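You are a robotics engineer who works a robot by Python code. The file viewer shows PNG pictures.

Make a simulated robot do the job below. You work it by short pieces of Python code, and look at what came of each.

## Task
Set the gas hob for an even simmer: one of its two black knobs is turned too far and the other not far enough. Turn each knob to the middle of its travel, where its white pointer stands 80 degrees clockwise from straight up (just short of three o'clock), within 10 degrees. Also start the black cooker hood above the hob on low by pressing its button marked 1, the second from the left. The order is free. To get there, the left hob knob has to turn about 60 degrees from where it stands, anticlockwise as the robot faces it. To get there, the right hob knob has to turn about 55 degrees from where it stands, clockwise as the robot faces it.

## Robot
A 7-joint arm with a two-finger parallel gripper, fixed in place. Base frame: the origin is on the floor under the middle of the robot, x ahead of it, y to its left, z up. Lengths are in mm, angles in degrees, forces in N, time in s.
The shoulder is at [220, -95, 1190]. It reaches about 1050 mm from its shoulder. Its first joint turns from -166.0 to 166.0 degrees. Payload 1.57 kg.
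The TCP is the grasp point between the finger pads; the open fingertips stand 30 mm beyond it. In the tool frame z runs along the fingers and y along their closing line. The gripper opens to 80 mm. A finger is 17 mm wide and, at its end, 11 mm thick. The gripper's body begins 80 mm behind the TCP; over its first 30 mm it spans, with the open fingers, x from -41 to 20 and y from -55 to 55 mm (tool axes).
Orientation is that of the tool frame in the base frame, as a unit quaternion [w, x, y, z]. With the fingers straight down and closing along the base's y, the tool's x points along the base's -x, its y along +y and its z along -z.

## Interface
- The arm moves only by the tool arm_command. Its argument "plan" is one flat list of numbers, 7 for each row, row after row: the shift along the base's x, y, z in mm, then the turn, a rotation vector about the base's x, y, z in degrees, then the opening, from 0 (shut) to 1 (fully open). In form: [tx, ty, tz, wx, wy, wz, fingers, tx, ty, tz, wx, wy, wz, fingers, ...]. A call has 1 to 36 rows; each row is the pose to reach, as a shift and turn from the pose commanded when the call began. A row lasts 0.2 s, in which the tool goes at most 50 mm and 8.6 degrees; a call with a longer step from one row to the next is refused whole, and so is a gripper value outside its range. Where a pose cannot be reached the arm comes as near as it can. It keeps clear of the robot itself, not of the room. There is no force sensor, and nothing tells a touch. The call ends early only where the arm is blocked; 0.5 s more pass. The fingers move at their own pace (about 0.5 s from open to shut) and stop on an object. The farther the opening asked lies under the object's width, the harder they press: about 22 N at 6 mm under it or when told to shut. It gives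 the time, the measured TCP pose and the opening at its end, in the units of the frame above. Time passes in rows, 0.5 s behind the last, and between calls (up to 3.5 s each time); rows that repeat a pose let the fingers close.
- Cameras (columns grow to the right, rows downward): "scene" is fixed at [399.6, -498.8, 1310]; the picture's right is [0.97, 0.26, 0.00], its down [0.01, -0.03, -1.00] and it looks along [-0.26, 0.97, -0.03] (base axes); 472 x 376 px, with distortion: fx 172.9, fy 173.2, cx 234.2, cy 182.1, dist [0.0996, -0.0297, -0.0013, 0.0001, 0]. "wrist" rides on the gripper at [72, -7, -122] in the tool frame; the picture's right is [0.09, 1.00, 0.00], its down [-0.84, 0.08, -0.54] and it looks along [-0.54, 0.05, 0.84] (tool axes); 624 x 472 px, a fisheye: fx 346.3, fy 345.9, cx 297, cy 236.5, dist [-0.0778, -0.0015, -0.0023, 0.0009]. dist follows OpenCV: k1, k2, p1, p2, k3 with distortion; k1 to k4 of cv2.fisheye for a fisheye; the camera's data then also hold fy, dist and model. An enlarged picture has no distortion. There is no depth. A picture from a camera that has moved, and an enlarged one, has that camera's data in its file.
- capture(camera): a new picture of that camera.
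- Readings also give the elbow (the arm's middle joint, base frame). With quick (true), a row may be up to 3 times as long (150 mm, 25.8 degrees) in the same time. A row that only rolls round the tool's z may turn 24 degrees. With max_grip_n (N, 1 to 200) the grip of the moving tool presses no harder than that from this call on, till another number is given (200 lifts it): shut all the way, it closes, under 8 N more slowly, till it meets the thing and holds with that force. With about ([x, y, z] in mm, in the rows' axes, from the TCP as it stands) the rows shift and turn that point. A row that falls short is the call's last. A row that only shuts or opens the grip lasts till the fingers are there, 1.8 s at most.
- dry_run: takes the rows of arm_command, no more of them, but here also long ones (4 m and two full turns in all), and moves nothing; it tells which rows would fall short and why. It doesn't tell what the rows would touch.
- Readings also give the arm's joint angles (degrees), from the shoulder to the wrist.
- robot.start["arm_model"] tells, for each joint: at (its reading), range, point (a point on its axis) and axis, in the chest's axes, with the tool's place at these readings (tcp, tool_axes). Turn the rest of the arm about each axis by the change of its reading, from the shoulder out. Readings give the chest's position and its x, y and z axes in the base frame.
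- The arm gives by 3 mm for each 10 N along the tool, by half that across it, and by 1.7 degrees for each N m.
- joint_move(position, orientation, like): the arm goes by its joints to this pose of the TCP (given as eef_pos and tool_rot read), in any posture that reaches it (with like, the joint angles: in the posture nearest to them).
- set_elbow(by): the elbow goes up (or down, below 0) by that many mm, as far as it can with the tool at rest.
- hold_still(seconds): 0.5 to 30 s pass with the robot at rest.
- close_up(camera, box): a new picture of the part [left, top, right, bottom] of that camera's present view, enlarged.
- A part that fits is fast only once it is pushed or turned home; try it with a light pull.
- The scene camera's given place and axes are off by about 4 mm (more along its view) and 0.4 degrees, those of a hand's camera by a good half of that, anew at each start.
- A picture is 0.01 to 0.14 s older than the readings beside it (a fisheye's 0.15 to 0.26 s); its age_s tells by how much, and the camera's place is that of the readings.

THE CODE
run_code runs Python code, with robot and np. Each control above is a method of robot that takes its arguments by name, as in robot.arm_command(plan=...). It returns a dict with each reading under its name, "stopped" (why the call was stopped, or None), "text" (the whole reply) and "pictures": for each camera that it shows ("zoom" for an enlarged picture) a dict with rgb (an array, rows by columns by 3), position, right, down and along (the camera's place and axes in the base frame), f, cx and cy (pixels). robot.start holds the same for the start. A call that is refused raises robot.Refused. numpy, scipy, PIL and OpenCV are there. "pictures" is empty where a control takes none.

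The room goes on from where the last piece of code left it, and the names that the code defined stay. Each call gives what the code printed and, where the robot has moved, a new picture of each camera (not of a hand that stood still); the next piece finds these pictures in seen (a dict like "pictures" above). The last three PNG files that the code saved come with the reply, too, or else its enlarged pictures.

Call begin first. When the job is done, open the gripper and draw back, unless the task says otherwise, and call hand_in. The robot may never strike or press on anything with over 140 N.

Request:
begin()

```text
The code runs in /workdir/runs/start0.
time: 0.0
eef_pos: [545.4, 62.3, 1569.9]
tool_rot: [0.0, 0.0, 1.0, 0.001]
finger_gap: 79.9
joint angles: [-22.7, -3.8, 3.0, 74.0, -55.0, 141.7, -29.5]
elbow: [229.5, -88.3, 1628.0]
chest position: [221.1, -1.3, 1188.8]
chest axes: [[1.0, -0.0002, -0.0008], [0.0002, 1.0, 0.0003], [0.0008, -0.0003, 1.0]]
at 0 s; pictures: scene, wrist
```

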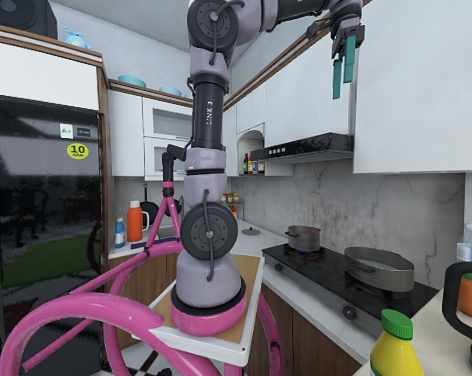

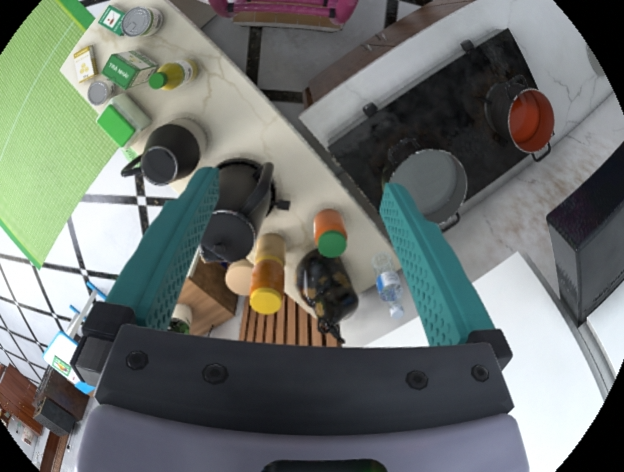

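```python
s=robot.start
for k,v in s.items():
    if k=='pictures':
        for c,p in v.items():
            print(c,{kk:(vv if kk!='rgb' else vv.shape) for kk,vv in p.items()})
    else: print(k,v)
r=robot.close_up(camera='scene',box=[240,120,360,180])
r=robot.close_up(camera='scene',box=[250,230,400,350])
print(r['text'])
print({kk:(vv if kk!='rgb' else vv.shape) for kk,vv in r['pictures']['zoom'].items()})
```

```text
stopped None
text time: 0.0
eef_pos: [545.4, 62.3, 1569.9]
tool_rot: [0.0, 0.0, 1.0, 0.001]
finger_gap: 79.9
joint angles: [-22.7, -3.8, 3.0, 74.0, -55.0, 141.7, -29.5]
elbow: [229.5, -88.3, 1628.0]
chest position: [221.1, -1.3, 1188.8]
chest axes: [[1.0, -0.0002, -0.0008], [0.0002, 1.0, 0.0003], [0.0008, -0.0003, 1.0]]
time 0.0
eef_pos [545.4, 62.3, 1569.9]
tool_rot [0.0, 0.0, 1.0, 0.001]
finger_gap 79.9
joint angles [-22.7, -3.8, 3.0, 74.0, -55.0, 141.7, -29.5]
elbow [229.5, -88.3, 1628.0]
chest position [221.1, -1.3, 1188.8]
chest axes [[1.0, -0.0002, -0.0008], [0.0002, 1.0, 0.0003], [0.0008, -0.0003, 1.0]]
scene {'position': array([ 399.6, -498.8, 1310. ]), 'right': array([0.9656, 0.2602, 0.    ]), 'down': array([ 0.0071, -0.0263, -0.9996]), 'along': array([-0.2601,  0.9652, -0.0272]), 'f': 172.9, 'cx': 234.2, 'cy': 182.1, 'fy': 173.2, 'dist': array([ 0.0996, -0.0297, -0.0013,  0.0001,  0.    ]), 'model': 'radial', 'age_s': 0.039, 'rgb': (376, 472, 3)}
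wrist {'position': array([ 473.3,   56.1, 1691.5]), 'right': array([-9.250e-02,  9.957e-01, -2.000e-04]), 'down': array([0.8377, 0.0779, 0.5404]), 'along': array([ 0.5381,  0.0498, -0.8413]), 'f': 346.3, 'cx': 297.0, 'cy': 236.5, 'fy': 345.9, 'dist': array([-0.0778, -0.0015, -0.0023,  0.0009]), 'model': 'fisheye', 'age_s': 0.209, 'rgb': (472, 624, 3)}
arm_model {'at': [-22.71, -3.82, 2.96, 74.03, -55.04, 141.72, -29.5], 'range': [[-164.0, 164.0], [-84.0, 118.0], [-147.0, 147.0], [2.0, 147.0], [-164.0, 164.0], [-164.0, 164.0], [-172.0, 172.0]], 'point': [[-0.8, -94.6, -149.3], [-0.9, -94.6, 0.7], [-9.0, -97.9, 130.8], [8.5, -88.1, 437.0], [100.6, -43.5, 517.0], [322.6, 63.6, 605.8], [322.7, 63.6, 535.8]], 'axis': [[0.0008, -0.0003, -1.0], [-0.3861, 0.9224, -0.0006], [-0.0622, -0.0254, 0.9977], [-0.4332, 0.9013, -0.0041], [0.8473, 0.4088, 0.339], [0.4269, 0.7535, -0.5], [0.0008, -0.0003, -1.0]], 'slides': [False, False, False, False, False, False, False], 'tcp': [322.8, 63.6, 380.8], 'tool_axes': [[-1.0, 0.0001, -0.0008], [0.0001, 1.0, -0.0003], [0.0008, -0.0003, -1.0]]}
3.33 times; it has an f, cx and cy of its own
{'position': array([ 399.6, -498.8, 1310. ]), 'right': array([0.9656, 0.2602, 0.    ]), 'down': array([ 0.0071, -0.0263, -0.9996]), 'along': array([-0.2601,  0.9652, -0.0272]), 'f': 575.5, 'cx': -48.3, 'cy': -150.4, 'age_s': 0.039, 'rgb': (376, 472, 3)}
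at 0 s; pictures: 002_zoom.png, 003_zoom.png
```

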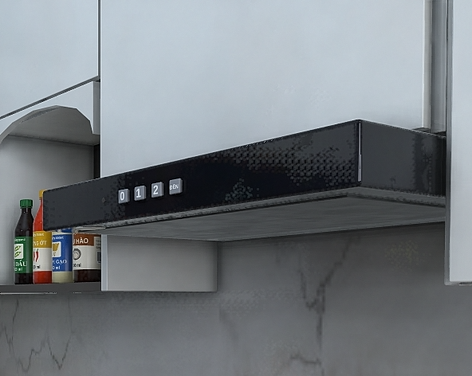

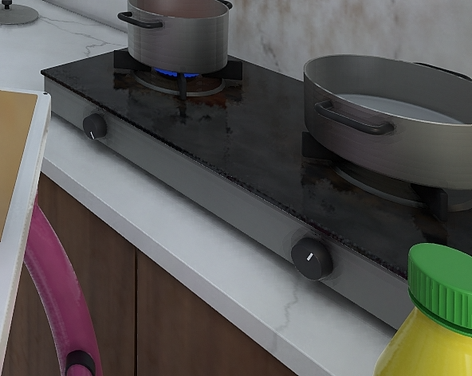

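```python
import cv2
from PIL import Image, ImageDraw
from scipy.spatial.transform import Rotation as Rot
np.set_printoptions(precision=2,suppress=True,linewidth=150)
def ray(p,u,v):
    K=np.array([[p['f'],0,p['cx']],[0,p.get('fy',p['f']),p['cy']],[0,0,1.]])
    pt=np.array([[[u,v]]],float)
    if p.get('model')=='fisheye':
        x,y=cv2.fisheye.undistortPoints(pt,K,np.array(p['dist'],float).reshape(4,1))[0,0]
    elif p.get('dist') is not None:
        x,y=cv2.undistortPointsIter(pt,K,np.array(p['dist'],float),None,None,(3,100,1e-9))[0,0]
    else:
        x=(u-p['cx'])/p['f'];y=(v-p['cy'])/p.get('fy',p['f'])
    d=x*np.array(p['right'])+y*np.array(p['down'])+np.array(p['along'])
    return np.array(p['position'],float),d/np.linalg.norm(d)
def proj(p,X):
    X=np.atleast_2d(np.array(X,float))-np.array(p['position'])
    C=np.stack([X@np.array(p['right']),X@np.array(p['down']),X@np.array(p['along'])],1)
    K=np.array([[p['f'],0,p['cx']],[0,p.get('fy',p['f']),p['cy']],[0,0,1.]])
    if p.get('model')=='fisheye':
        o=cv2.fisheye.projectPoints(C.reshape(-1,1,3),np.zeros(3),np.zeros(3),K,np.array(p['dist'],float))[0]
    else:
        o=cv2.projectPoints(C.reshape(-1,1,3),np.zeros(3),np.zeros(3),K,np.array(p.get('dist',np.zeros(5)) if p.get('dist') is not None else np.zeros(5),float))[0]
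    return o.reshape(-1,2)
def tri(*rays):
    A=np.zeros((3,3));b=np.zeros(3)
    for o,d in rays:
        M=np.eye(3)-np.outer(d,d);A+=M;b+=M@o
    X=np.linalg.solve(A,b)
    return X,[float(np.linalg.norm(np.cross(X-o,d))) for o,d in rays]
def hit(r,n,p0):
    o,d=r;return o+d*((np.array(p0)-o)@n)/(d@n)
def up(p,name,k=2,box=None):
    im=Image.fromarray(p['rgb'])
    if box: im=im.crop(box)
    im.resize((im.width*k,im.height*k),Image.BICUBIC).save(name)
S0=s['pictures']['scene'];W0=s['pictures']['wrist']
Z1=r['pictures']['zoom']
print('R',tri(ray(W0,370,109),ray(Z1,311,259)))
print('L',tri(ray(W0,467,45),ray(Z1,93,127)))
print('hob far-left front corner',tri(ray(W0,509,29),ray(Z1,41,71)))
up(S0,'s.png',3);up(W0,'w.png',2)
```

```text
R (array([632.24, 261.47, 804.04]), [5.595834213903426, 5.5958342139035535])
L (array([376.85, 516.82, 801.89]), [3.2010451909130846, 3.201045190912962])
hob far-left front corner (array([274.44, 634.46, 841.85]), [2.8009842921411474, 2.80098429214108])
at 0 s; pictures: s.png, w.png
```

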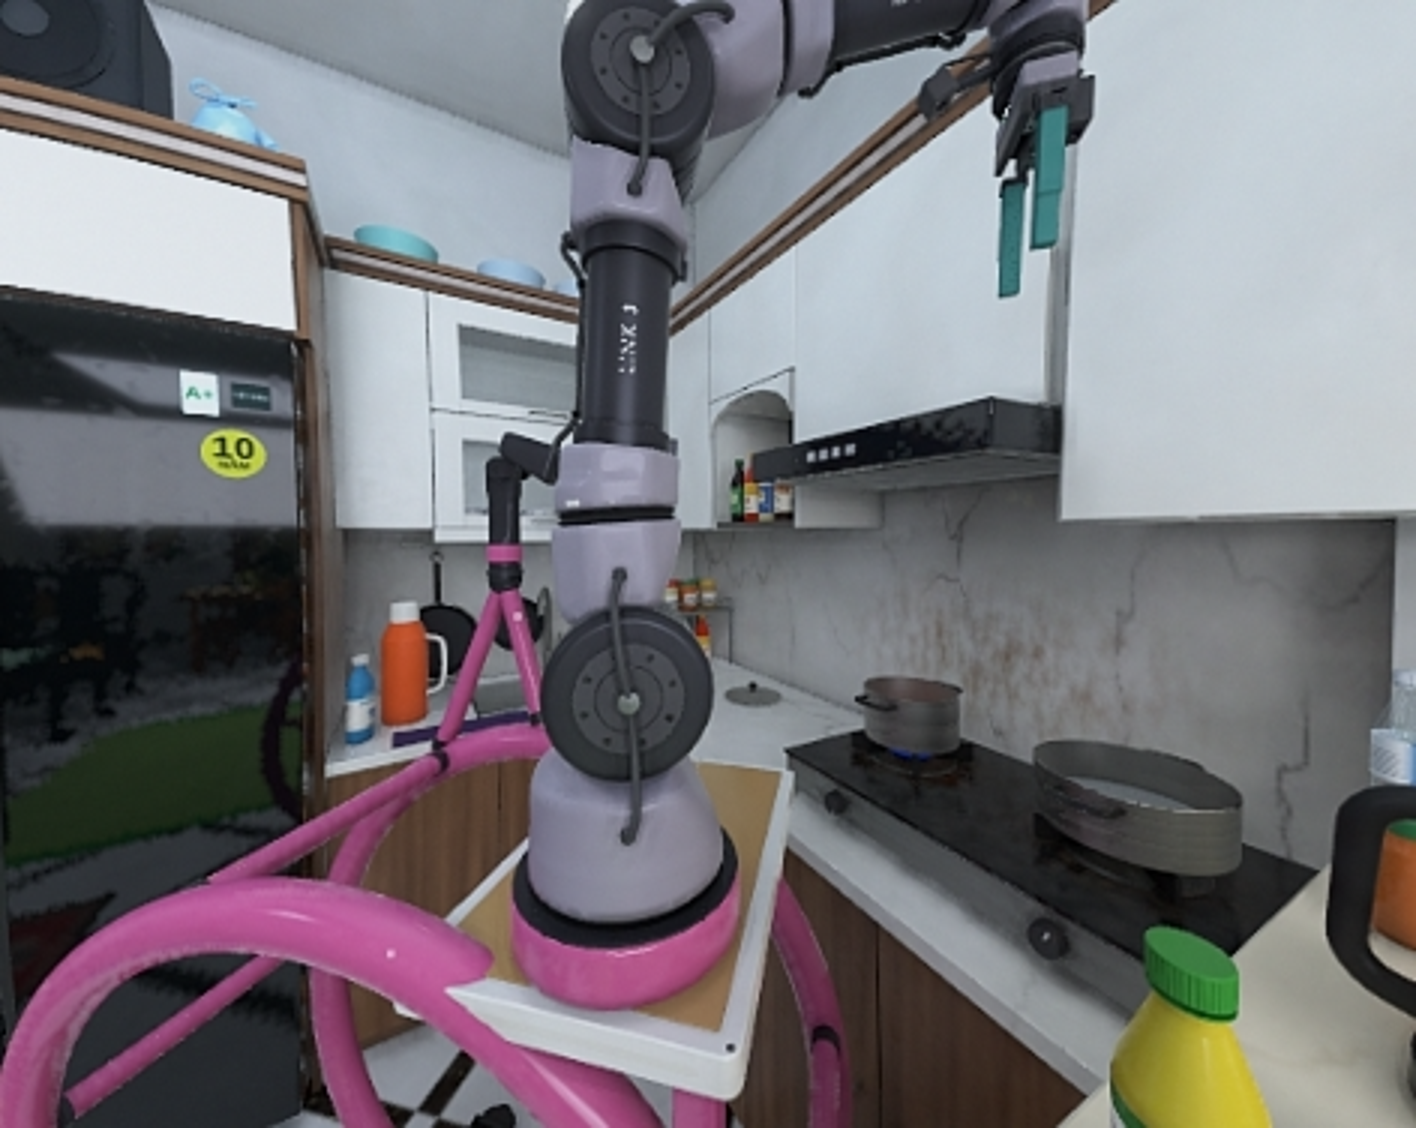

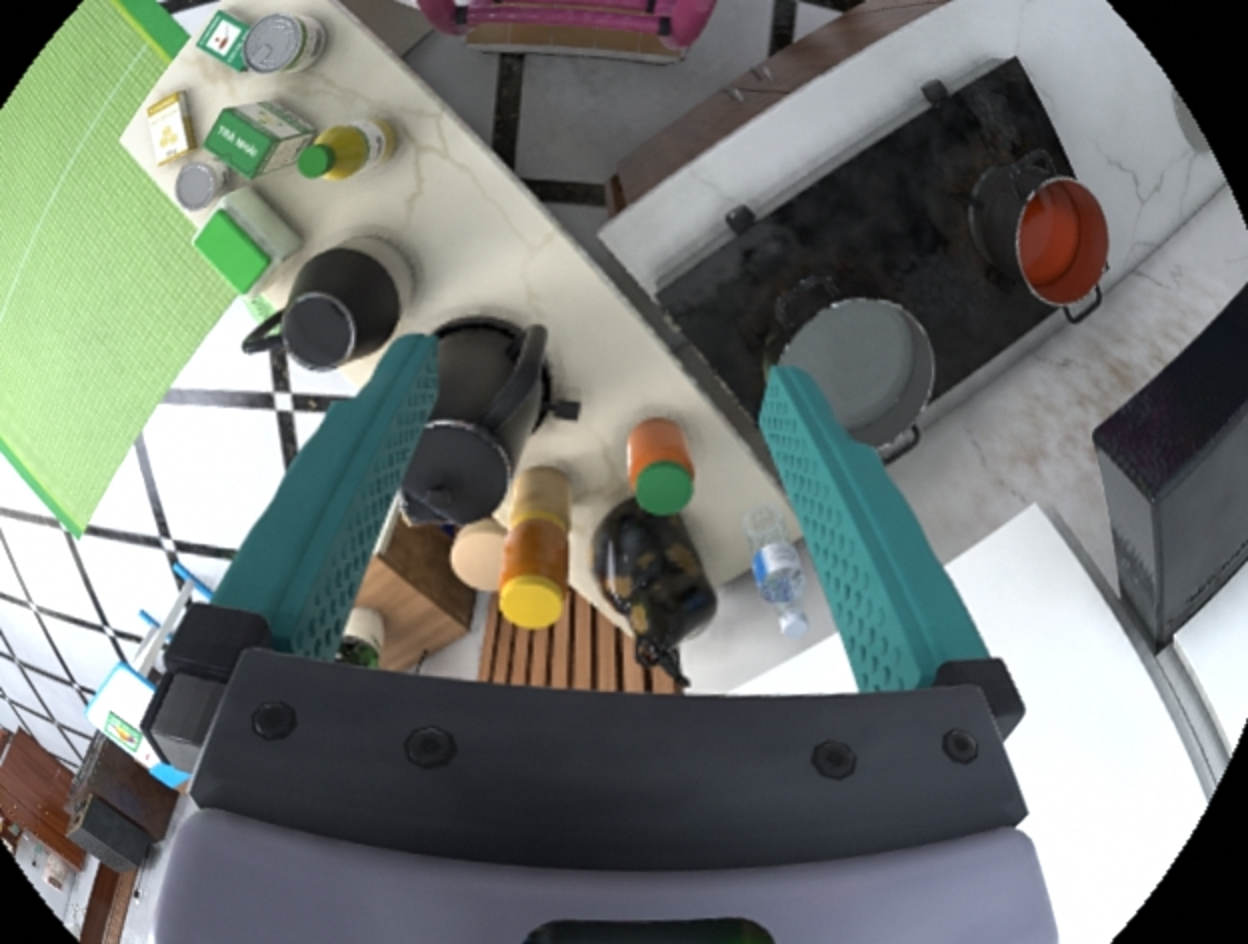

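```python
N=np.array([1,1,0])/2**.5;L=np.array([-1,1,0])/2**.5;U=np.array([0,0,1.])
def H(X): X=np.array(X,float);return np.array([X@N,X@L,X@U]).T
def B(n,l,z): return n*N+l*L+z*U
am=s['arm_model'];CP=np.array(s['chest position']);CA=np.array(s['chest axes']).T
def fk(q):
    R=np.eye(3);t=np.zeros(3);pts=[]
    for i in range(7):
        p=np.array(am['point'][i]);a=np.array(am['axis'][i]);a=a/np.linalg.norm(a)
        pts.append(CP+CA@(R@p+t))
        Ri=Rot.from_rotvec(a*np.radians(q[i]-am['at'][i])).as_matrix()
        t=R@(p-Ri@p)+t;R=R@Ri
    return CP+CA@(R@np.array(am['tcp'])+t),CA@R@np.array(am['tool_axes']).T,np.array(pts)
print(fk(s['joint angles']))
def t2(w,sc,name):
    X,e=tri(ray(W0,w[0]/2,w[1]/2),ray(S0,sc[0]/3,sc[1]/3));print(name,X,H(X),e)
t2((1093,436),(990,447),'hood corner low')
t2((1152,500),(992,398),'hood corner up')
t2((1036,503),(1060,518),'cabinet corner')
t2((316,160),(1190,950),'bottle cap')
t2((1060,240),(912,688),'pot')
for z in (740,760,780):
    print(z,[H(hit(ray(W0,u/2,v/2),U,[0,0,z])) for u,v in [(598,236),(800,90),(960,5)]],[H(hit(ray(S0,u/3,v/3),U,[0,0,z])) for u,v in [(790,835),(1090,1085)]])
for z in (900,950,1000):
    print('side',z,[H(hit(ray(W0,u/2,v/2),U,[0,0,z])) for u,v in [(345,0),(790,490)]],[H(hit(ray(S0,u/3,v/3),U,[0,0,z])) for u,v in [(1060,1125),(1330,865)]])
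for z in (1020,1040):
    print('plat',[hit(ray(S0,u/3,v/3),U,[0,0,z]) for u,v in [(795,770),(745,1058),(440,920)]])
```

```text
(array([ 544.27,   62.47, 1569.42]), array([[-1., -0.,  0.],
       [-0.,  1.,  0.],
       [-0.,  0., -1.]]), array([[ 220.16,  -95.86, 1039.47],
       [ 220.18,  -95.9 , 1189.47],
       [ 212.23,  -99.22, 1319.58],
       [ 230.06,  -89.45, 1625.76],
       [ 322.2 ,  -44.85, 1705.72],
       [ 544.22,   62.29, 1794.42],
       [ 544.27,   62.35, 1724.42]]))
hood corner low [ 593.32  348.1  1429.87] [ 665.68 -173.4  1429.87] [3.169662615643684, 3.169662615643363]
hood corner up [ 591.95  343.92 1497.19] [ 661.76 -175.38 1497.19] [3.9063389590602293, 3.906338959060227]
cabinet corner [ 704.54  425.52 1329.11] [ 799.07 -197.29 1329.11] [3.4275691289886776, 3.4275691289885732]
bottle cap [ 547.67 -187.01 1110.47] [ 255.02 -519.5  1110.47] [7.431364298109499, 7.431364298109648]
pot [526.98 644.25 993.08] [828.18  82.92 993.08] [5.884254804866597, 5.88425480486663]
740 [array([ 545.47, -430.05,  740.  ]), array([541.87, -64.52, 740.  ]), array([551.91, 272.01, 740.  ])] [array([565.25, 139.07, 740.  ]), array([ 555.16, -348.09,  740.  ])]
760 [array([ 541.87, -427.21,  760.  ]), array([538.35, -69.36, 760.  ]), array([548.17, 260.09, 760.  ])] [array([542.96, 111.9 , 760.  ]), array([ 533.21, -358.17,  760.  ])]
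780 [array([ 538.27, -424.37,  780.  ]), array([534.83, -74.21, 780.  ]), array([544.44, 248.17, 780.  ])] [array([520.66,  84.73, 780.  ]), array([ 511.27, -368.24,  780.  ])]
side 900 [array([  75.85, -424.37,  900.  ]), array([ 966.51, -422.79,  900.  ])] [array([ 331.15, -432.68,  900.  ]), array([ 934.43, -431.96,  900.  ])]
side 950 [array([  94.7, -416.2,  950. ]), array([ 929.1 , -414.72,  950.  ])] [array([ 282.22, -457.39,  950.  ]), array([ 811.92, -456.75,  950.  ])]
side 1000 [array([ 113.56, -408.02, 1000.  ]), array([ 891.69, -406.65, 1000.  ])] [array([ 233.28, -482.09, 1000.  ]), array([ 689.41, -481.55, 1000.  ])]
plat [array([ 342.74,  145.37, 1020.  ]), array([ 345.2 , -207.18, 1020.  ]), array([ 106.01, -163.31, 1020.  ])]
plat [array([ 346.66,  100.94, 1040.  ]), array([ 348.95, -227.3 , 1040.  ]), array([ 126.26, -186.45, 1040.  ])]
at 0 s; pictures: none, as the robot has not moved
```

```python
from scipy.optimize import least_squares
rng=np.array(am['range'])
def Rt(pitch=0,roll=0,yaw=0):
    # pitch>0: fingers point downward; roll>0 clockwise as seen along the fingers; yaw>0 to the left
    R0=np.stack([U,-L,N],1)
    return Rot.from_rotvec(U*np.radians(yaw)).as_matrix()@Rot.from_rotvec(L*np.radians(pitch)).as_matrix()@R0@Rot.from_rotvec([0,0,np.radians(roll)]).as_matrix()
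def quat(R):
    x,y,z,w=Rot.from_matrix(R).as_quat();return [float(w),float(x),float(y),float(z)]
def Rq(q): return Rot.from_quat([q[1],q[2],q[3],q[0]]).as_matrix()
def ik(P,R,q0,w=0.02):
    q0=np.clip(np.array(q0,float),rng[:,0]+1,rng[:,1]-1)
    def f(q):
        p,r,_=fk(q)
        return np.r_[p-P,300*Rot.from_matrix(r@R.T).as_rotvec(),w*(q-q0)]
    o=least_squares(f,q0,bounds=(rng[:,0],rng[:,1]))
    return o.x,np.linalg.norm(o.fun[:6])
for b in [(809,457),(823,455),(836,453),(850,450)]:
    print(H(hit(ray(S0,b[0]/3,b[1]/3),N,B(660,0,0))))
print(Rt(20)[:,2])
for name,P,R in [('hoodlook',B(480,100,1460),Rt(-15)),('hood',B(630,150,1463),Rt(0)),('look',B(550,-60,1000),Rt(20)),('R',B(630,-262,803),Rt(0)),('R15',B(630,-262,803),Rt(15)),('L',B(630,99,803),Rt(0)),('L15',B(630,99,803),Rt(15))]:
    for q0 in ([-45,20,0,90,90,100,0],[-45,20,0,90,-90,-100,0],[-45,20,0,90,-90,100,0],[-45,20,0,90,90,-100,0]):
        q,e=ik(P,R,q0);print(name,q.round(0),round(e,1),'elbow',H(fk(q)[2][3]).round(0))
```

```text
[ 660.   193.5 1464.4]
[ 660.    152.55 1463.07]
[ 660.    116.99 1462.17]
[ 660.     81.15 1462.81]
[ 0.66  0.66 -0.34]
hoodlook [ 12. -77.  63. 130. 164.  15.  74.] 0.0 elbow [-109.  149. 1304.]
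hoodlook [ -81.    1.   26.  130. -150.   96.  -72.] 0.0 elbow [ 115. -182. 1623.]
hoodlook [ -78.    1.   29.  130. -150.   96.  -72.] 0.0 elbow [ 116. -182. 1623.]
hoodlook [ -7. -12.  92. 130.  85. -80. 167.] 0.1 elbow [  38. -134. 1614.]
hood [-153.   55. -101.  106.  163.    2.   71.] 0.0 elbow [  19.  126. 1442.]
hood [-100.   12.   -7.  106. -128.   63.  -72.] 0.0 elbow [ 166. -119. 1606.]
hood [ -80.   12.   17.  106. -132.   68.  -76.] 0.0 elbow [ 189. -138. 1605.]
hood [-68.  14.  31. 106.  86. -72. 141.] 0.0 elbow [ 205. -150. 1604.]
look [-143.   95.  -69.  146.  164.   59.   81.] 0.1 elbow [  67.  210. 1139.]
look [-112.   53.  -32.  144. -164.   73.    7.] 22.4 elbow [ 248.  107. 1425.]
look [-112.   53.  -31.  144. -164.   74.    7.] 22.4 elbow [ 249.  107. 1425.]
look [  -7.  118.   79.  146.   48. -144.  136.] 0.0 elbow [ 411. -428.  979.]
R [-55.  89. -13. 117. 129. 149. -44.] 0.0 elbow [ 519. -159. 1159.]
R [ -34.   87.    3.  117.   48. -148. -128.] 0.0 elbow [ 516. -307. 1172.]
R [ -98.  113.  -43.  117. -164.  103.   33.] 0.0 elbow [345.  70. 994.]
R [   7.  102.   34.  117.  -13. -106.  163.] 0.0 elbow [ 362. -541. 1069.]
R15 [-45.  79.  -6. 123. 136. 121. -36.] 0.0 elbow [ 522. -227. 1231.]
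R15 [ -62.   83.  -20.  123.   48. -119. -116.] 0.0 elbow [ 509. -112. 1205.]
R15 [-110.  118.  -50.  122. -164.   81.   56.] 25.7 elbow [273. 100. 962.]
R15 [ 16. 102.  43. 123.  -7. -87. 141.] 0.0 elbow [ 317. -575. 1069.]
L [-75.  87.  16.  99. 164. 130. -58.] 0.0 elbow [ 459.    6. 1175.]
L [-143.  115.  -56.   99. -101.   35.   22.] 0.0 elbow [ 71. 164. 989.]
L [-105.   86.  -15.   99. -152.   96.  -16.] 0.0 elbow [ 316.  148. 1177.]
L [ -36.  118.   59.   99.   18. -131.  160.] 0.0 elbow [ 463. -247.  967.]
L15 [-61.  85.  32. 105. 164. 118. -66.] 0.0 elbow [ 502.  -85. 1191.]
L15 [-128.   93.  -43.  105. -134.   46.   24.] 0.0 elbow [ 165.  203. 1140.]
L15 [ -96.   77.   -7.  105. -157.   85.  -18.] 0.0 elbow [ 364.  110. 1246.]
L15 [ -32.  118.   66.  105.   26. -122.  149.] 0.0 elbow [ 463. -269.  971.]
at 0 s; pictures: none, as the robot has not moved
```

```python
def pathcheck(qa,qb,n=11):
    for t in np.linspace(0,1,n):
        q=np.array(qa)*(1-t)+np.array(qb)*t
        p,R,pts=fk(q)
        print(round(t,2),'tip',H(p+30*R[:,2]).round(0),'cam',H(p+R@[72,-7,-122]).round(0),'wr',H(pts[5]).round(0),'el',H(pts[3]).round(0))
P=B(470,130,1440);R=Rt(-5)
q,e=ik(P,R,[-81,1,20,130,-140,90,-72]);print(q,e)
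pathcheck(s['joint angles'],q)
```

```text
[ -86.35    2.31   25.2   125.31 -135.98   89.79  -75.74] 0.001253413431262274
0.0 tip [ 429. -341. 1539.] cam [ 373. -295. 1691.] wr [ 429. -341. 1794.] el [  99. -226. 1626.]
0.1 tip [ 438. -338. 1509.] cam [ 387. -279. 1658.] wr [ 462. -292. 1758.] el [ 104. -224. 1626.]
0.2 tip [ 452. -333. 1488.] cam [ 400. -261. 1631.] wr [ 484. -235. 1721.] el [ 109. -222. 1625.]
0.3 tip [ 471. -322. 1476.] cam [ 413. -239. 1611.] wr [ 494. -175. 1683.] el [ 113. -218. 1625.]
0.4 tip [ 495. -301. 1471.] cam [ 427. -210. 1596.] wr [ 491. -113. 1644.] el [ 117. -214. 1625.]
0.5 tip [ 522. -265. 1471.] cam [ 439. -172. 1584.] wr [ 474.  -53. 1605.] el [ 119. -208. 1625.]
0.6 tip [ 548. -213. 1473.] cam [ 447. -124. 1575.] wr [ 445.    2. 1566.] el [ 121. -202. 1624.]
0.7 tip [ 565. -143. 1474.] cam [ 445.  -64. 1564.] wr [ 406.   50. 1528.] el [ 122. -196. 1624.]
0.8 tip [ 566.  -58. 1471.] cam [ 430.    3. 1549.] wr [ 358.   88. 1490.] el [ 122. -189. 1623.]
0.9 tip [ 546.   36. 1461.] cam [ 396.   73. 1529.] wr [ 304.  115. 1455.] el [ 120. -182. 1623.]
1.0 tip [ 500.  130. 1443.] cam [ 342.  137. 1501.] wr [ 246.  130. 1420.] el [ 117. -175. 1622.]
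at 0 s; pictures: none, as the robot has not moved
```

```python
last=None
def state(r):
    global last
    last=r
    P=np.array(r['eef_pos']);R=Rq(r['tool_rot'])
    print('H',H(P),'zaxis',H(R[:,2]).round(3),'xaxis',H(R[:,0]).round(3),'gap',r['finger_gap'],'q',r['joint angles'],'elbow',H(r['elbow']).round(0),'stopped',r['stopped'])
r=robot.joint_move(position=P.tolist(),orientation=quat(R),like=q.tolist());print(r['text']);state(r)
W1=robot.capture(camera='wrist')['pictures']['wrist']
print(proj(W1,B(660,152,1463)))
```

```text
time: 3.3
eef_pos: [241.4, 424.8, 1438.3]
tool_rot: [-0.282, 0.624, 0.257, 0.682]
finger_gap: 79.9
joint angles: [-83.6, 2.5, 28.1, 125.5, -136.4, 90.4, -75.7]
elbow: [207.7, -40.4, 1621.6]
chest position: [220.9, -0.8, 1188.8]
chest axes: [[1.0, 0.0, -0.0006], [0.0, 1.0, 0.0], [0.0006, 0.0, 1.0]]
H [ 471.07  129.68 1438.3 ] zaxis [ 1.   -0.    0.09] xaxis [-0.09 -0.    1.  ] gap 79.9 q [-83.6, 2.5, 28.1, 125.5, -136.4, 90.4, -75.7] elbow [ 118. -175. 1622.] stopped None
[[273.08 109.37]]
at 3 s; pictures: scene, wrist
```

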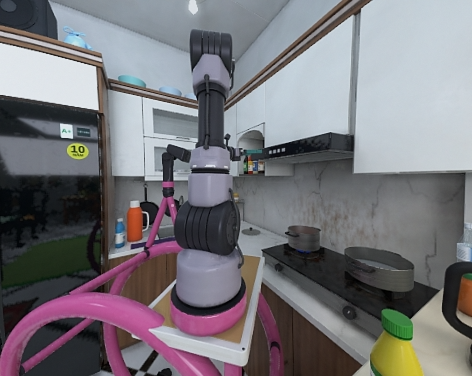

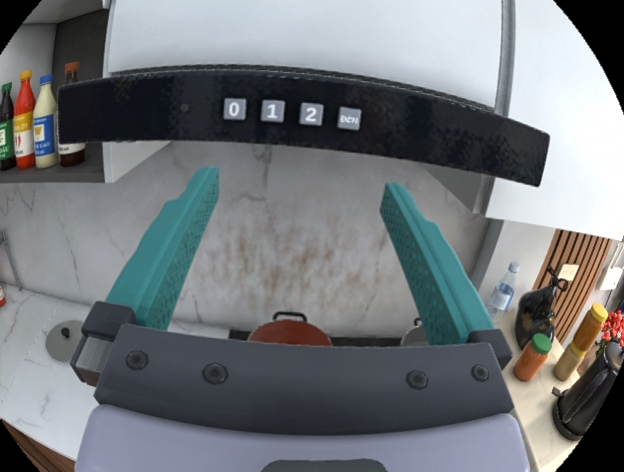

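```python
cmdP=P.copy();cmdR=R.copy();grip=1.0
def rows_to(P1,R1,g,step=30,astep=6,hold=1,minrows=1):
    d=P1-cmdP;rv=Rot.from_matrix(R1@cmdR.T).as_rotvec(degrees=True)
    n=int(max(minrows,np.ceil(np.linalg.norm(d)/step),np.ceil(np.linalg.norm(rv)/astep)))
    rows=[list(d*k/n)+list(rv*k/n)+[g] for k in range(1,n+1)]
    rows+= [rows[-1]]*hold
    return [float(x) for r_ in rows for x in r_]
def go(P1,R1=None,g=None,dry=False,**kw):
    global cmdP,cmdR,grip
    if R1 is None:R1=cmdR
    if g is None:g=grip
    extra={k:kw.pop(k) for k in ('max_grip_n',) if k in kw}
    plan=rows_to(np.array(P1,float),R1,g,**kw)
    if dry:
        o=robot.dry_run(plan=plan);print(o['text']);return o
    r=robot.arm_command(plan=plan,**extra)
    cmdP=np.array(P1,float);cmdR=R1;grip=g
    state(r);print('  err',H(np.array(r['eef_pos'])-cmdP),Rot.from_matrix(Rq(r['tool_rot'])@cmdR.T).as_rotvec(degrees=True))
    return r
def zoomat(X,w=100,cam='wrist',name=None,p=None):
    if p is None: p=robot.capture(camera=cam)['pictures'][cam]
    u,v=proj(p,X)[0];h=w*0.756
    z=robot.close_up(camera=cam,box=[int(u-w/2),int(v-h/2),int(u+w/2),int(v+h/2)])['pictures']['zoom']
    if name: Image.fromarray(z['rgb']).save(name)
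    return z
Za=zoomat(B(660,135,1463),200,name='a.png')
go(B(520,230,1440),Rt(0),0.0,hold=3)
Zb=zoomat(B(660,135,1463),240,name='b.png')
go(B(540,50,1440),Rt(0),0.0,hold=3)
Zc=zoomat(B(660,135,1463),240,name='c.png')
```

```text
H [ 519.16  228.82 1440.4 ] zaxis [ 1. -0.  0.] xaxis [-0.  0.  1.] gap 0.0 q [-86.5, 15.7, 28.9, 106.6, -134.1, 91.0, -86.0] elbow [ 190. -105. 1597.] stopped None
  err [-0.84 -1.18  0.4 ] [-0.06 -0.29 -0.1 ]
H [ 539.24   50.2  1439.8 ] zaxis [ 1. -0. -0.] xaxis [ 0. -0.  1.] gap 0.0 q [-71.6, -3.8, 23.0, 128.0, -132.9, 66.7, -65.7] elbow [  91. -203. 1625.] stopped None
  err [-0.76  0.2  -0.2 ] [-0.17  0.19 -0.03]
at 8 s; pictures: scene, wrist, a.png, b.png, c.png
```

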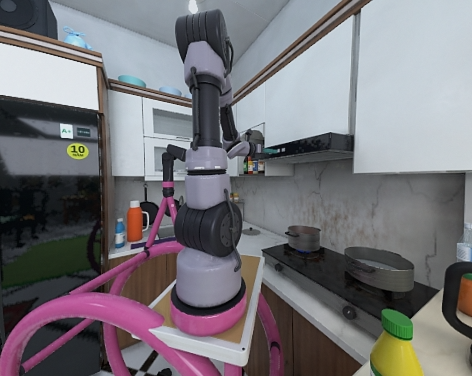

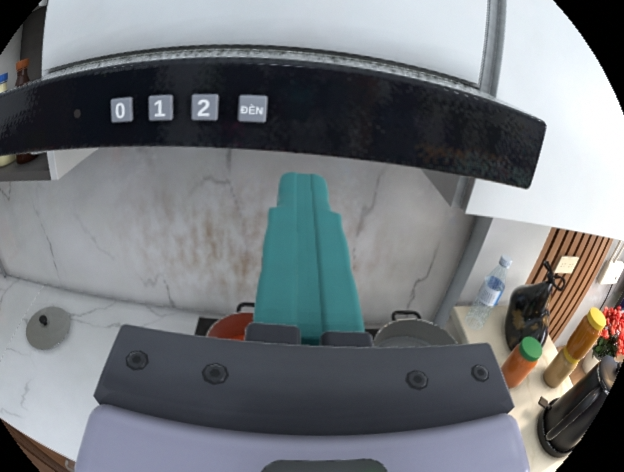

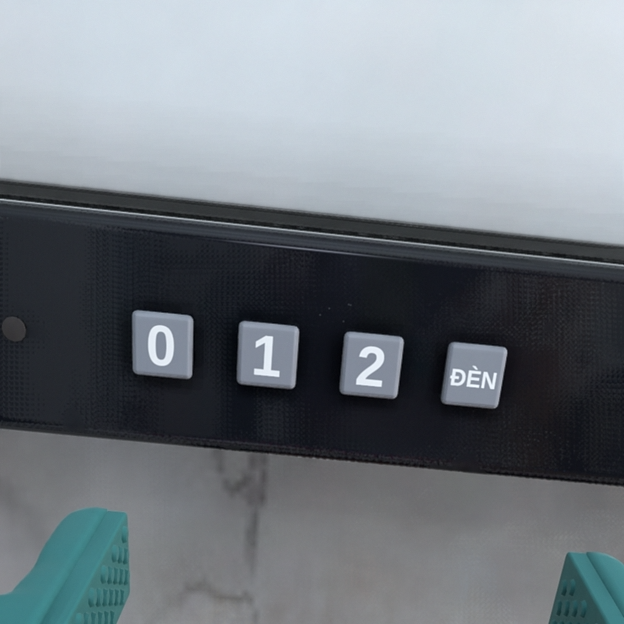

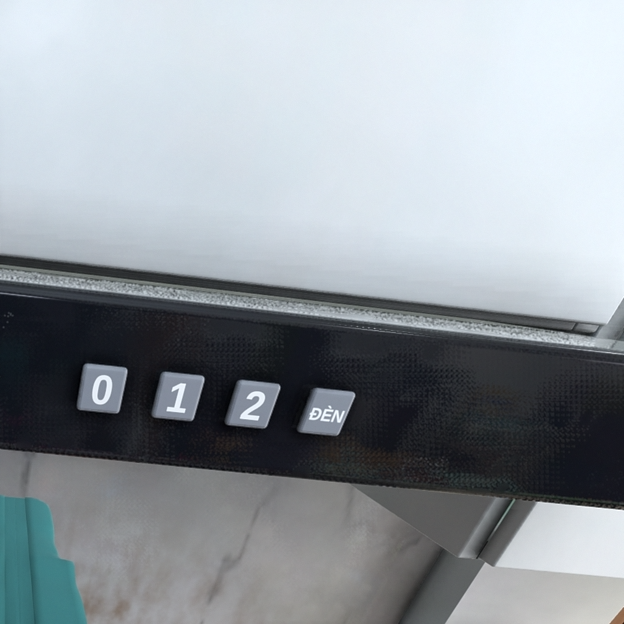

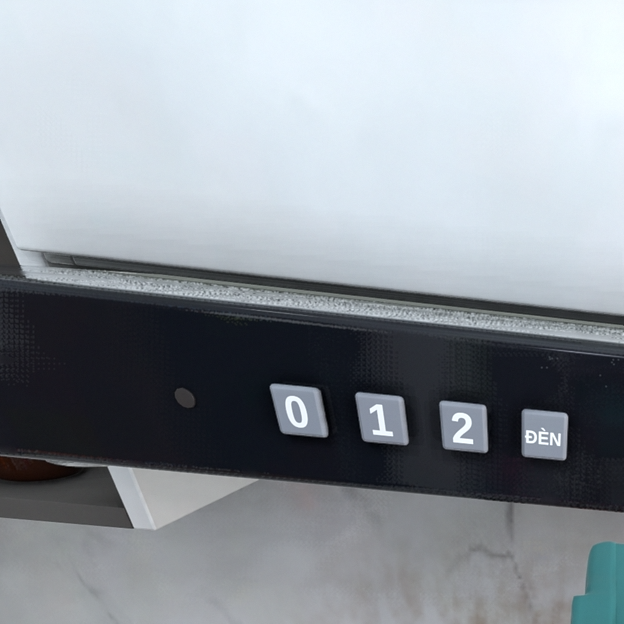

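```python
for nm,a,b,c in [('0',(162,345),(101,390),(297,411)),('1',(267,356),(176,398),(381,420)),('2',(370,367),(252,405),(463,428)),('den',(474,378),(326,413),(544,436))]:
    X,e=tri(ray(Za,*a),ray(Zb,*b),ray(Zc,*c));print(nm,H(X),np.round(e,2))
X,e=tri(ray(Za,13,329),ray(Zc,185,398));print('led',H(X),e)
W=robot.capture(camera='wrist')['pictures']['wrist']
Pm=np.array(last['eef_pos']);Rm=Rq(last['tool_rot'])
print('cam in tool',Rm.T@(W['position']-Pm))
zt=zoomat(Pm+Rm@[0,0,20],110,p=W)
im=Image.fromarray(zt['rgb']);d=ImageDraw.Draw(im)
for x in (-8.5,8.5):
    for y in (-11,0,11):
        u,v=proj(zt,Pm+Rm@[x,y,30])[0];d.ellipse([u-3,v-3,u+3,v+3],outline='red' if x>0 else 'blue');print(x,y,u,v)
im.save('t.png');print(zt['f'])
```

```text
0 [ 655.99  187.   1461.88] [0.2  1.15 1.17]
1 [ 656.55  152.13 1461.51] [0.15 1.28 1.29]
2 [ 655.71  117.09 1461.64] [0.47 1.67 1.27]
den [ 655.39   81.92 1461.49] [0.58 1.71 1.13]
led [ 661.21  236.99 1461.16] [0.7162077536771116, 0.7162077536772983]
cam in tool [  71.56   -5.69 -121.03]
-8.5 -11 185.23282875156386 343.3189454603378
-8.5 0 308.0220940272139 353.35257805975266
-8.5 11 430.00728892633987 363.32050665219447
8.5 -11 195.62326519060377 165.03377724807922
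8.5 0 325.3762183414263 176.25843336364505
8.5 11 454.2312312235356 187.40541054795307
1902.8
at 8 s; pictures: t.png
```

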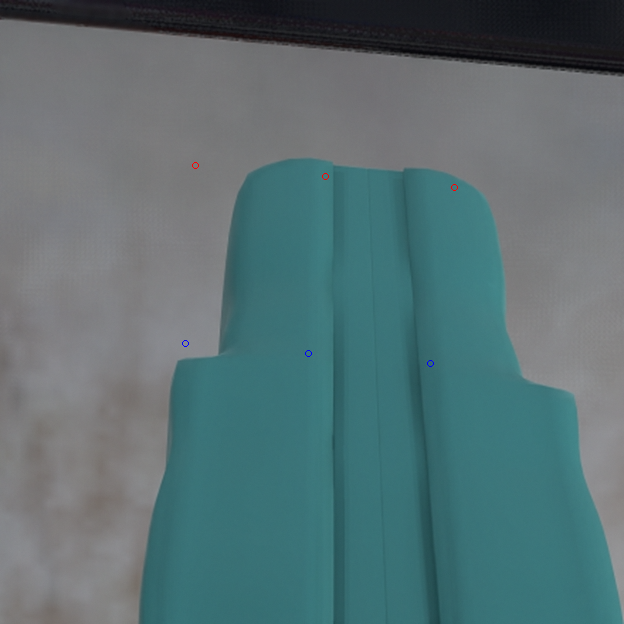

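```python
views=[]
def grab():
    p=robot.capture(camera='wrist')['pictures']['wrist']
    z=zoomat(B(656,135,1461.5),260,p=p)
    views.append(dict(z=z,p=p,P=np.array(last['eef_pos']),R=Rq(last['tool_rot']),cP=cmdP.copy(),cR=cmdR.copy()))
grab()
for (n,l,z,pi,ro,ya) in [(560,135,1440,0,0,0),(560,115,1450,0,55,0),(520,110,1455,0,100,0),(560,135,1440,0,0,0),(560,160,1450,0,-55,0),(560,135,1440,12,0,0),(560,135,1435,-12,0,12)]:
    go(B(n,l,z),Rt(pi,ro,ya),hold=3);grab()
im=Image.new('RGB',(4*312,2*312))
for i,v in enumerate(views): im.paste(Image.fromarray(v['z']['rgb']).resize((312,312)),((i%4)*312,(i//4)*312))
im.save('m.png')
```

```text
H [ 559.39  135.84 1439.8 ] zaxis [ 1. -0. -0.] xaxis [0. 0. 1.] gap 0.0 q [-75.4, 7.2, 27.3, 116.5, -132.8, 76.5, -74.9] elbow [ 156. -161. 1618.] stopped None
  err [-0.61  0.84 -0.2 ] [-0.14  0.12 -0.21]
H [ 559.96  116.18 1450.8 ] zaxis [ 1. -0.  0.] xaxis [-0.   -0.82  0.57] gap 0.0 q [-70.7, 4.6, 29.8, 118.2, -132.6, 73.5, -18.6] elbow [ 144. -172. 1621.] stopped None
  err [-0.04  1.18  0.8 ] [ 0.01 -0.18 -0.03]
H [ 520.29  110.17 1456.6 ] zaxis [ 1.  0. -0.] xaxis [ 0.   -0.98 -0.17] gap 0.0 q [-70.7, 0.3, 32.7, 121.5, -129.2, 74.8, 25.1] elbow [ 113. -184. 1622.] stopped None
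  err [0.29 0.17 1.6 ] [-0.14 -0.11  0.1 ]
H [ 560.66  135.41 1440.1 ] zaxis [ 1. -0.  0.] xaxis [-0. -0.  1.] gap 0.0 q [-77.2, 7.4, 25.4, 116.5, -133.3, 76.7, -74.3] elbow [ 156. -159. 1617.] stopped None
  err [0.66 0.41 0.1 ] [ 0.18 -0.01 -0.1 ]
H [ 559.6  161.5 1448.8] zaxis [ 1. -0.  0.] xaxis [0.   0.82 0.57] gap 0.0 q [-81.9, 9.2, 22.8, 112.4, -131.6, 77.8, -133.0] elbow [ 163. -145. 1612.] stopped None
  err [-0.4  1.5 -1.2] [-0.07 -0.16 -0.06]
H [ 560.95  135.41 1440.  ] zaxis [ 0.98 -0.   -0.21] xaxis [ 0.21 -0.    0.98] gap 0.0 q [-75.1, 4.8, 26.5, 111.6, -112.9, 65.1, -84.4] elbow [ 145. -171. 1620.] stopped None
  err [0.95 0.41 0.  ] [-0.06  0.27 -0.05]
Traceback (most recent call last):
  File "code9", line 9, in <module>
    go(B(n,l,z),Rt(pi,ro,ya),hold=3);grab()
                                     ~~~~^^
  File "code9", line 5, in grab
    z=zoomat(B(656,135,1461.5),260,p=p)
  File "code7", line 24, in zoomat
    z=robot.close_up(camera=cam,box=[int(u-w/2),int(v-h/2),int(u+w/2),int(v+h/2)])['pictures']['zoom']
      ~~~~~~~~~~~~~~^^^^^^^^^^^^^^^^^^^^^^^^^^^^^^^^^^^^^^^^^^^^^^^^^^^^^^^^^^^^^^
Refused: -4 is not a number from 0 to 472
at 24 s; pictures: scene, wrist, 028_zoom.png, 031_zoom.png, 034_zoom.png
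```

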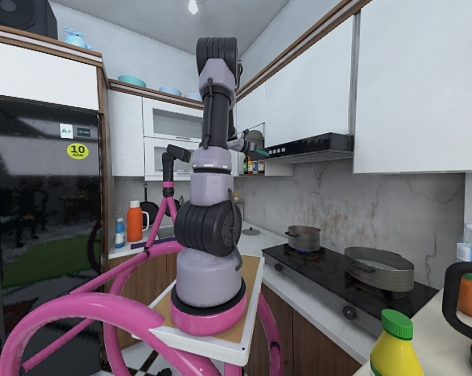

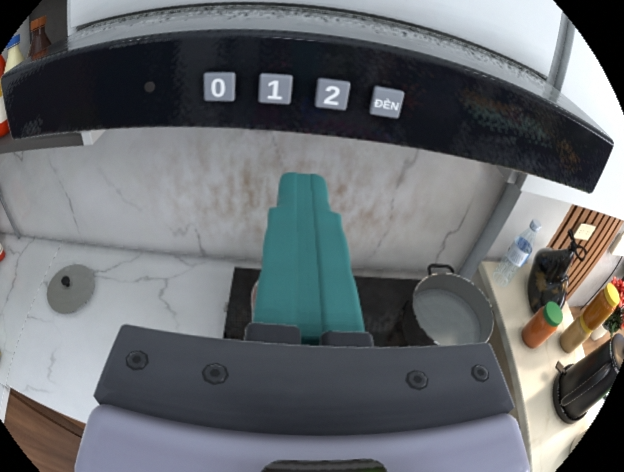

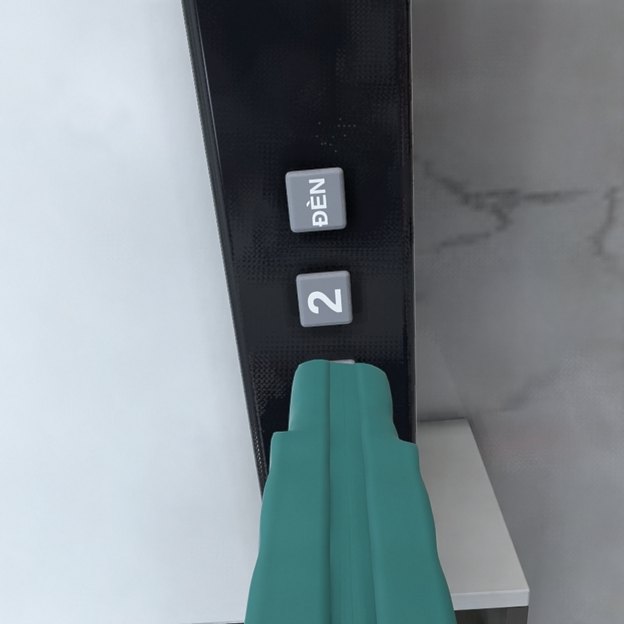

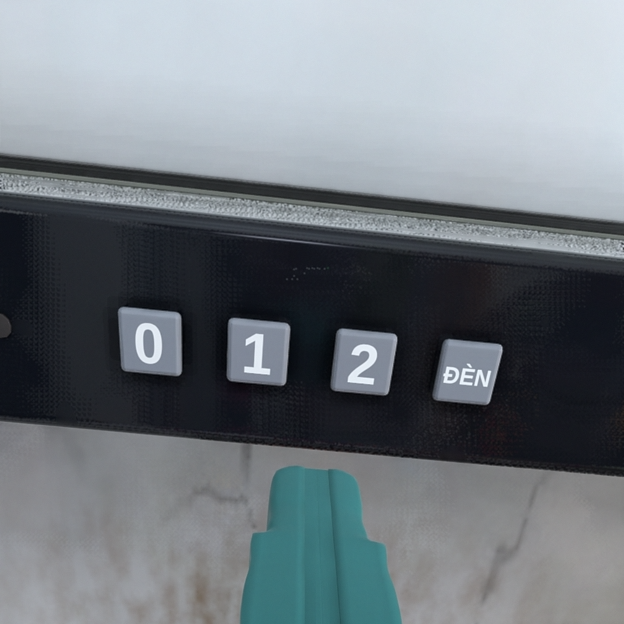

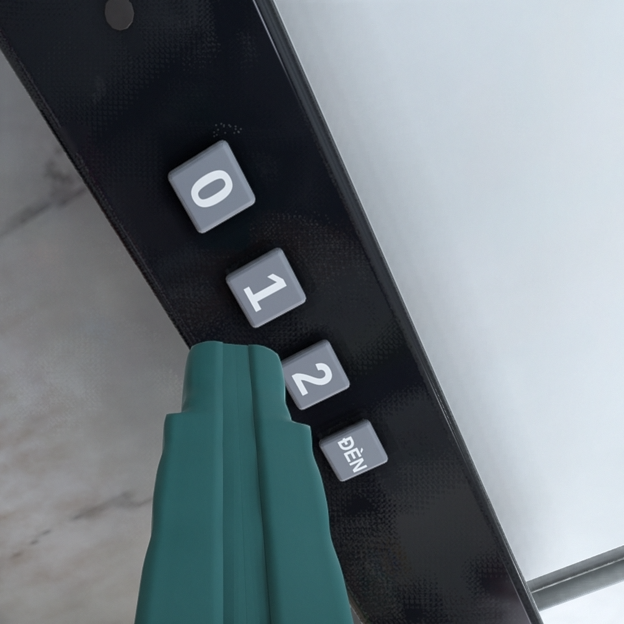

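```python
def zoomat(X,w=100,cam='wrist',name=None,p=None):
    if p is None: p=robot.capture(camera=cam)['pictures'][cam]
    hh,ww=p['rgb'].shape[:2]
    u,v=proj(p,X)[0];h=w*0.756
    u=np.clip(u,w/2,ww-w/2);v=np.clip(v,h/2,hh-h/2)
    z=robot.close_up(camera=cam,box=[int(u-w/2),int(v-h/2),int(u+w/2),int(v+h/2)])['pictures']['zoom']
    if name: Image.fromarray(z['rgb']).save(name)
    return z
grab()
go(B(560,135,1440),Rt(-12,0,12),hold=3);grab()
def rect(p,n,l0,z0,w,h,k):
    ll=l0-(np.arange(int(w*k))-w*k/2+.5)/k;zz=z0-(np.arange(int(h*k))-h*k/2+.5)/k
    LL,ZZ=np.meshgrid(ll,zz)
    X=n*N+LL.reshape(-1,1)*L+ZZ.reshape(-1,1)*U
    uv=proj(p,X).astype(np.float32).reshape(len(zz),len(ll),2)
    return cv2.remap(p['rgb'],uv[...,0],uv[...,1],cv2.INTER_CUBIC),ll,zz
ims=[rect(v['z'],656,134.5,1461.5,150,40,4) for v in views]
Image.fromarray(np.vstack([i[0] for i in ims])).save('m.png')
```

```text
H [ 560.81  135.69 1439.7 ] zaxis [0.96 0.2  0.2 ] xaxis [-0.2  -0.04  0.98] gap 0.0 q [-73.7, 6.8, 23.7, 124.9, -159.0, 78.0, -56.2] elbow [ 159. -164. 1615.] stopped None
  err [ 0.81  0.69 -0.3 ] [-0.24  0.07 -0.31]
at 26 s; pictures: scene, wrist, m.png
```

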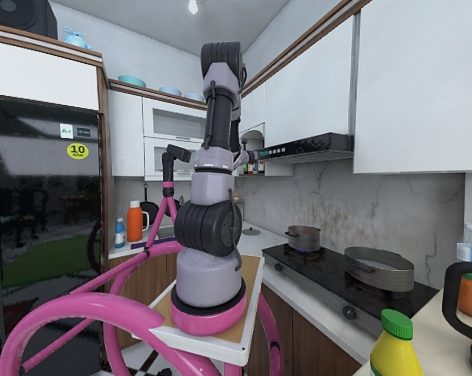

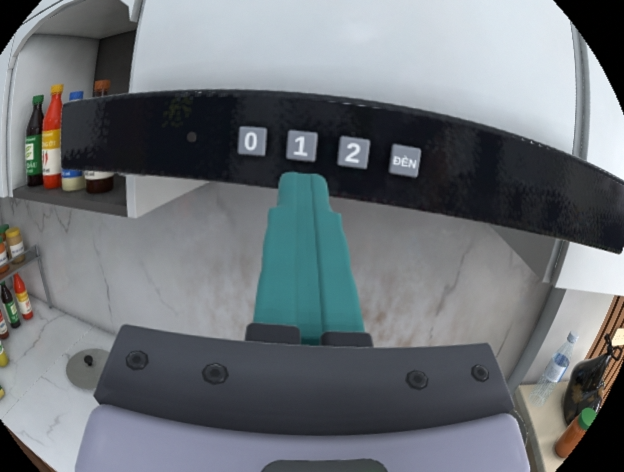

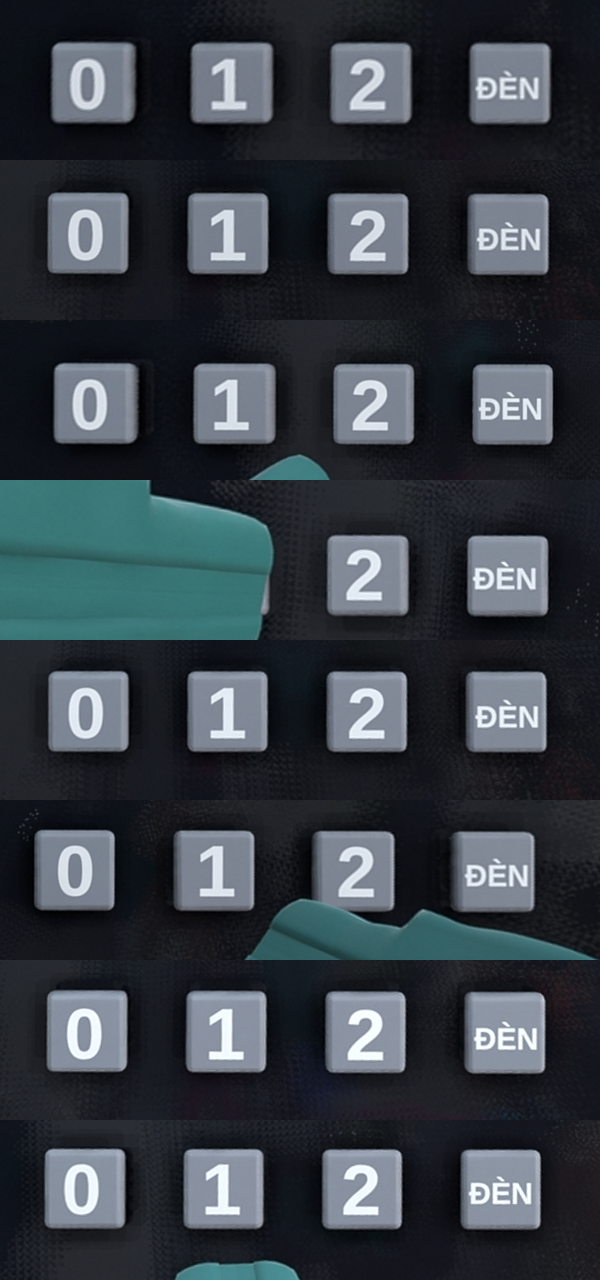

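```python
ref=cv2.cvtColor(ims[1][0],cv2.COLOR_RGB2GRAY)
cent=[(86,75),(226,75),(368,75),(509,79)]
obs=[]
for i,(im_,ll,zz) in enumerate(ims):
    g=cv2.cvtColor(im_,cv2.COLOR_RGB2GRAY)
    for j,(cu,cv) in enumerate(cent):
        if i==3 and j<2: continue
        hw=24 if j<3 else 33; hh=28 if j<3 else 18
        T=ref[cv-hh:cv+hh,cu-hw:cu+hw]
        x0=max(cu-hw-30,0);y0=cv-hh-30
        m=cv2.matchTemplate(g[y0:cv+hh+30,x0:cu+hw+30],T,cv2.TM_CCOEFF_NORMED)
        _,mx,_,loc=cv2.minMaxLoc(m)
        u=x0+loc[0]+hw;v=y0+loc[1]+hh
        X=B(656,ll[u],zz[v]);z=views[i]['z']
        uv=proj(z,X)[0];obs.append((i,j,uv,mx))
def corr(p,x,Rtool):
    q=dict(p);dR=Rot.from_rotvec(Rtool@np.radians(x[3:6])).as_matrix()
    q['position']=np.array(p['position'])+Rtool@x[:3]
    for k in ('right','down','along'): q[k]=dR@np.array(p[k])
    return q
Pt=np.array(views[0]['P']);Rt0=views[0]['R']
def res(x):
    out=[]
    for i,j,uv,mx in obs:
        z=corr(views[i]['z'],x,views[i]['R']);o,d=ray(z,*uv)
        X=B(*x[6+3*j:9+3*j]);out+=list(np.cross(X-o,d)/0.6)
    out+=list(x[:3]/2.5)+list(x[3:6]/0.25)
    return np.array(out)
x0=np.r_[np.zeros(6),656,187,1461,656,152,1461,656,117,1461,656,82,1461]
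o=least_squares(res,x0);cal=o.x[:6].copy();print(o.x[:6],o.x[6:].reshape(4,3),np.sqrt(np.mean(o.fun[:-6]**2))*0.6,min(m for *_,m in obs))
print('sd',np.sqrt(np.diag(np.linalg.inv(o.jac.T@o.jac)))[:12])
zc=corr(zt,cal,Rm)
print(proj(zc,[Pm+Rm@[8.5,0,30],Pm+Rm@[8.5,0,10]]))
for v in views: print(v['R'].T@(v['z']['position']-v['P']), v['cR'].T@(v['z']['position']-v['cP']))
```

```text
[-2.37 -1.16 -4.69 -0.05  0.21  0.83] [[ 653.05  189.98 1461.54]
 [ 652.87  154.91 1461.06]
 [ 652.55  119.48 1460.56]
 [ 652.5    84.25 1459.08]] 0.3669839071221847 0.9459351897239685
sd [0.92 0.87 0.95 0.2  0.21 0.15 1.29 0.45 0.39 1.26 0.33 0.36]
[[349.61 137.  ]
 [352.51 233.21]]
[  71.56   -5.69 -121.03] [  71.9    -5.93 -121.46]
[  73.72   -5.9  -122.16] [  73.9    -7.2  -122.51]
[  73.4    -5.93 -120.21] [  72.68   -7.22 -120.39]
[  73.43   -5.26 -121.96] [  73.18   -7.12 -121.55]
[  73.47   -7.36 -120.82] [  73.3    -7.84 -120.32]
[  73.28   -5.04 -120.72] [  73.83   -7.26 -121.1 ]
[  73.42   -6.8  -122.86] [  74.13   -7.06 -121.63]
[  73.65   -7.12 -120.63] [  73.64   -8.41 -119.44]
at 26 s; pictures: none, as the robot has not moved
```

```python
go(B(580,155,1461),Rt(0),hold=1)
go(B(613,155,1461),Rt(0),step=12,hold=3)
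z=zoomat(B(653,175,1461),260,name='a.png')
zs=zoomat(B(650,155,1461),50,cam='scene',name='b.png')
```

```text
H [ 579.76  155.35 1460.9 ] zaxis [ 1. -0. -0.] xaxis [0. 0. 1.] gap 0.0 q [-76.8, 9.5, 25.8, 110.4, -131.4, 74.9, -78.7] elbow [ 170. -152. 1613.] stopped None
  err [-0.24  0.35 -0.1 ] [-0.18  0.01 -0.1 ]
H [ 612.92  156.27 1460.8 ] zaxis [ 1. -0.  0.] xaxis [-0.  0.  1.] gap 0.0 q [-75.2, 12.0, 24.8, 107.2, -132.6, 72.2, -77.9] elbow [ 190. -146. 1603.] stopped None
  err [-0.08  1.27 -0.2 ] [-0.12 -0.14 -0.1 ]
at 28 s; pictures: scene, wrist, a.png, b.png
```

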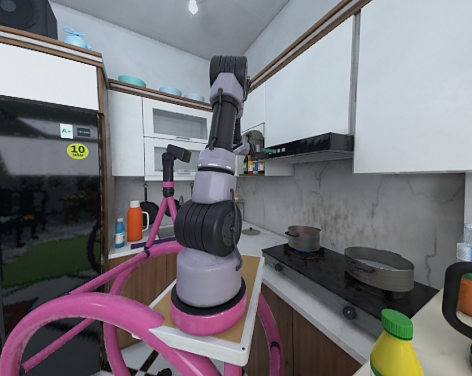

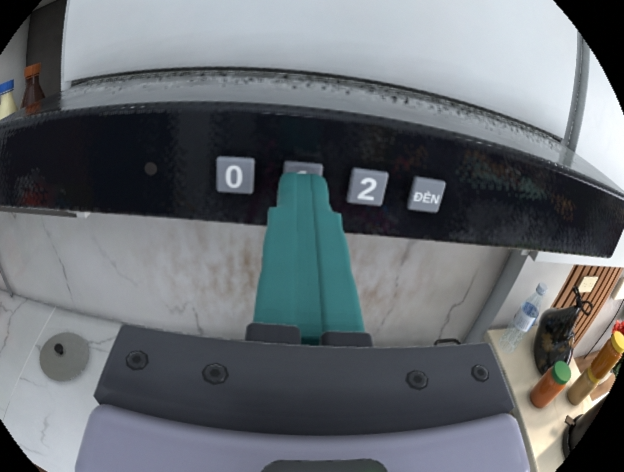

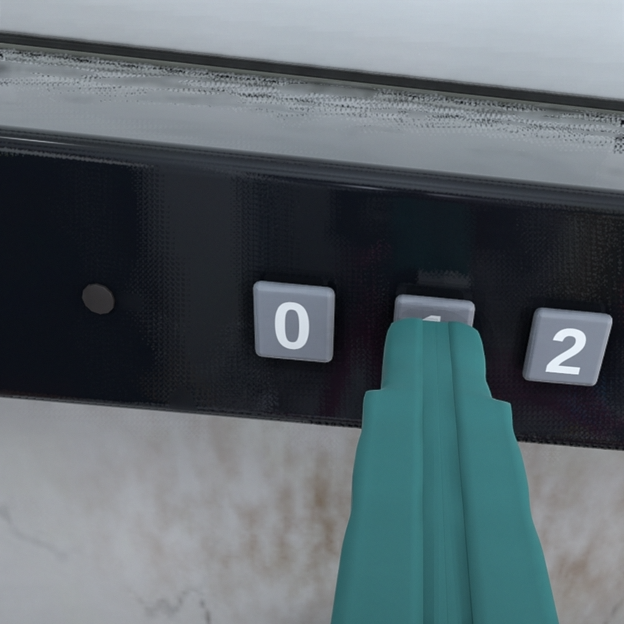

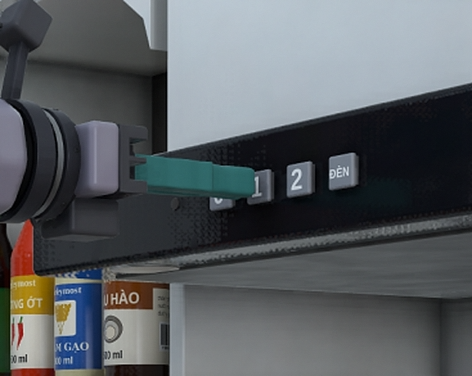

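```python
go(B(622,155,1461),step=4,hold=1)
go(B(629,155,1461),step=2.5,hold=1)
z=zoomat(B(653,175,1461),260,name='a.png')
zs=zoomat(B(650,155,1461),50,cam='scene',name='b.png')
```

```text
H [ 622.11  156.41 1460.5 ] zaxis [ 1.  0. -0.] xaxis [0. 0. 1.] gap 0.0 q [-74.8, 12.8, 24.6, 106.2, -132.9, 71.5, -77.7] elbow [ 196. -141. 1605.] stopped None
  err [ 0.11  1.41 -0.5 ] [-0.07 -0.03  0.15]
H [ 626.78  154.86 1459.8 ] zaxis [ 1.  0. -0.] xaxis [0. 0. 1.] gap 0.0 q [-74.6, 13.1, 24.5, 105.9, -133.0, 71.1, -77.6] elbow [ 195. -142. 1605.] stopped None
  err [-2.22 -0.14 -1.2 ] [-0.15 -0.06  0.08]
at 31 s; pictures: scene, wrist, a.png, b.png
```

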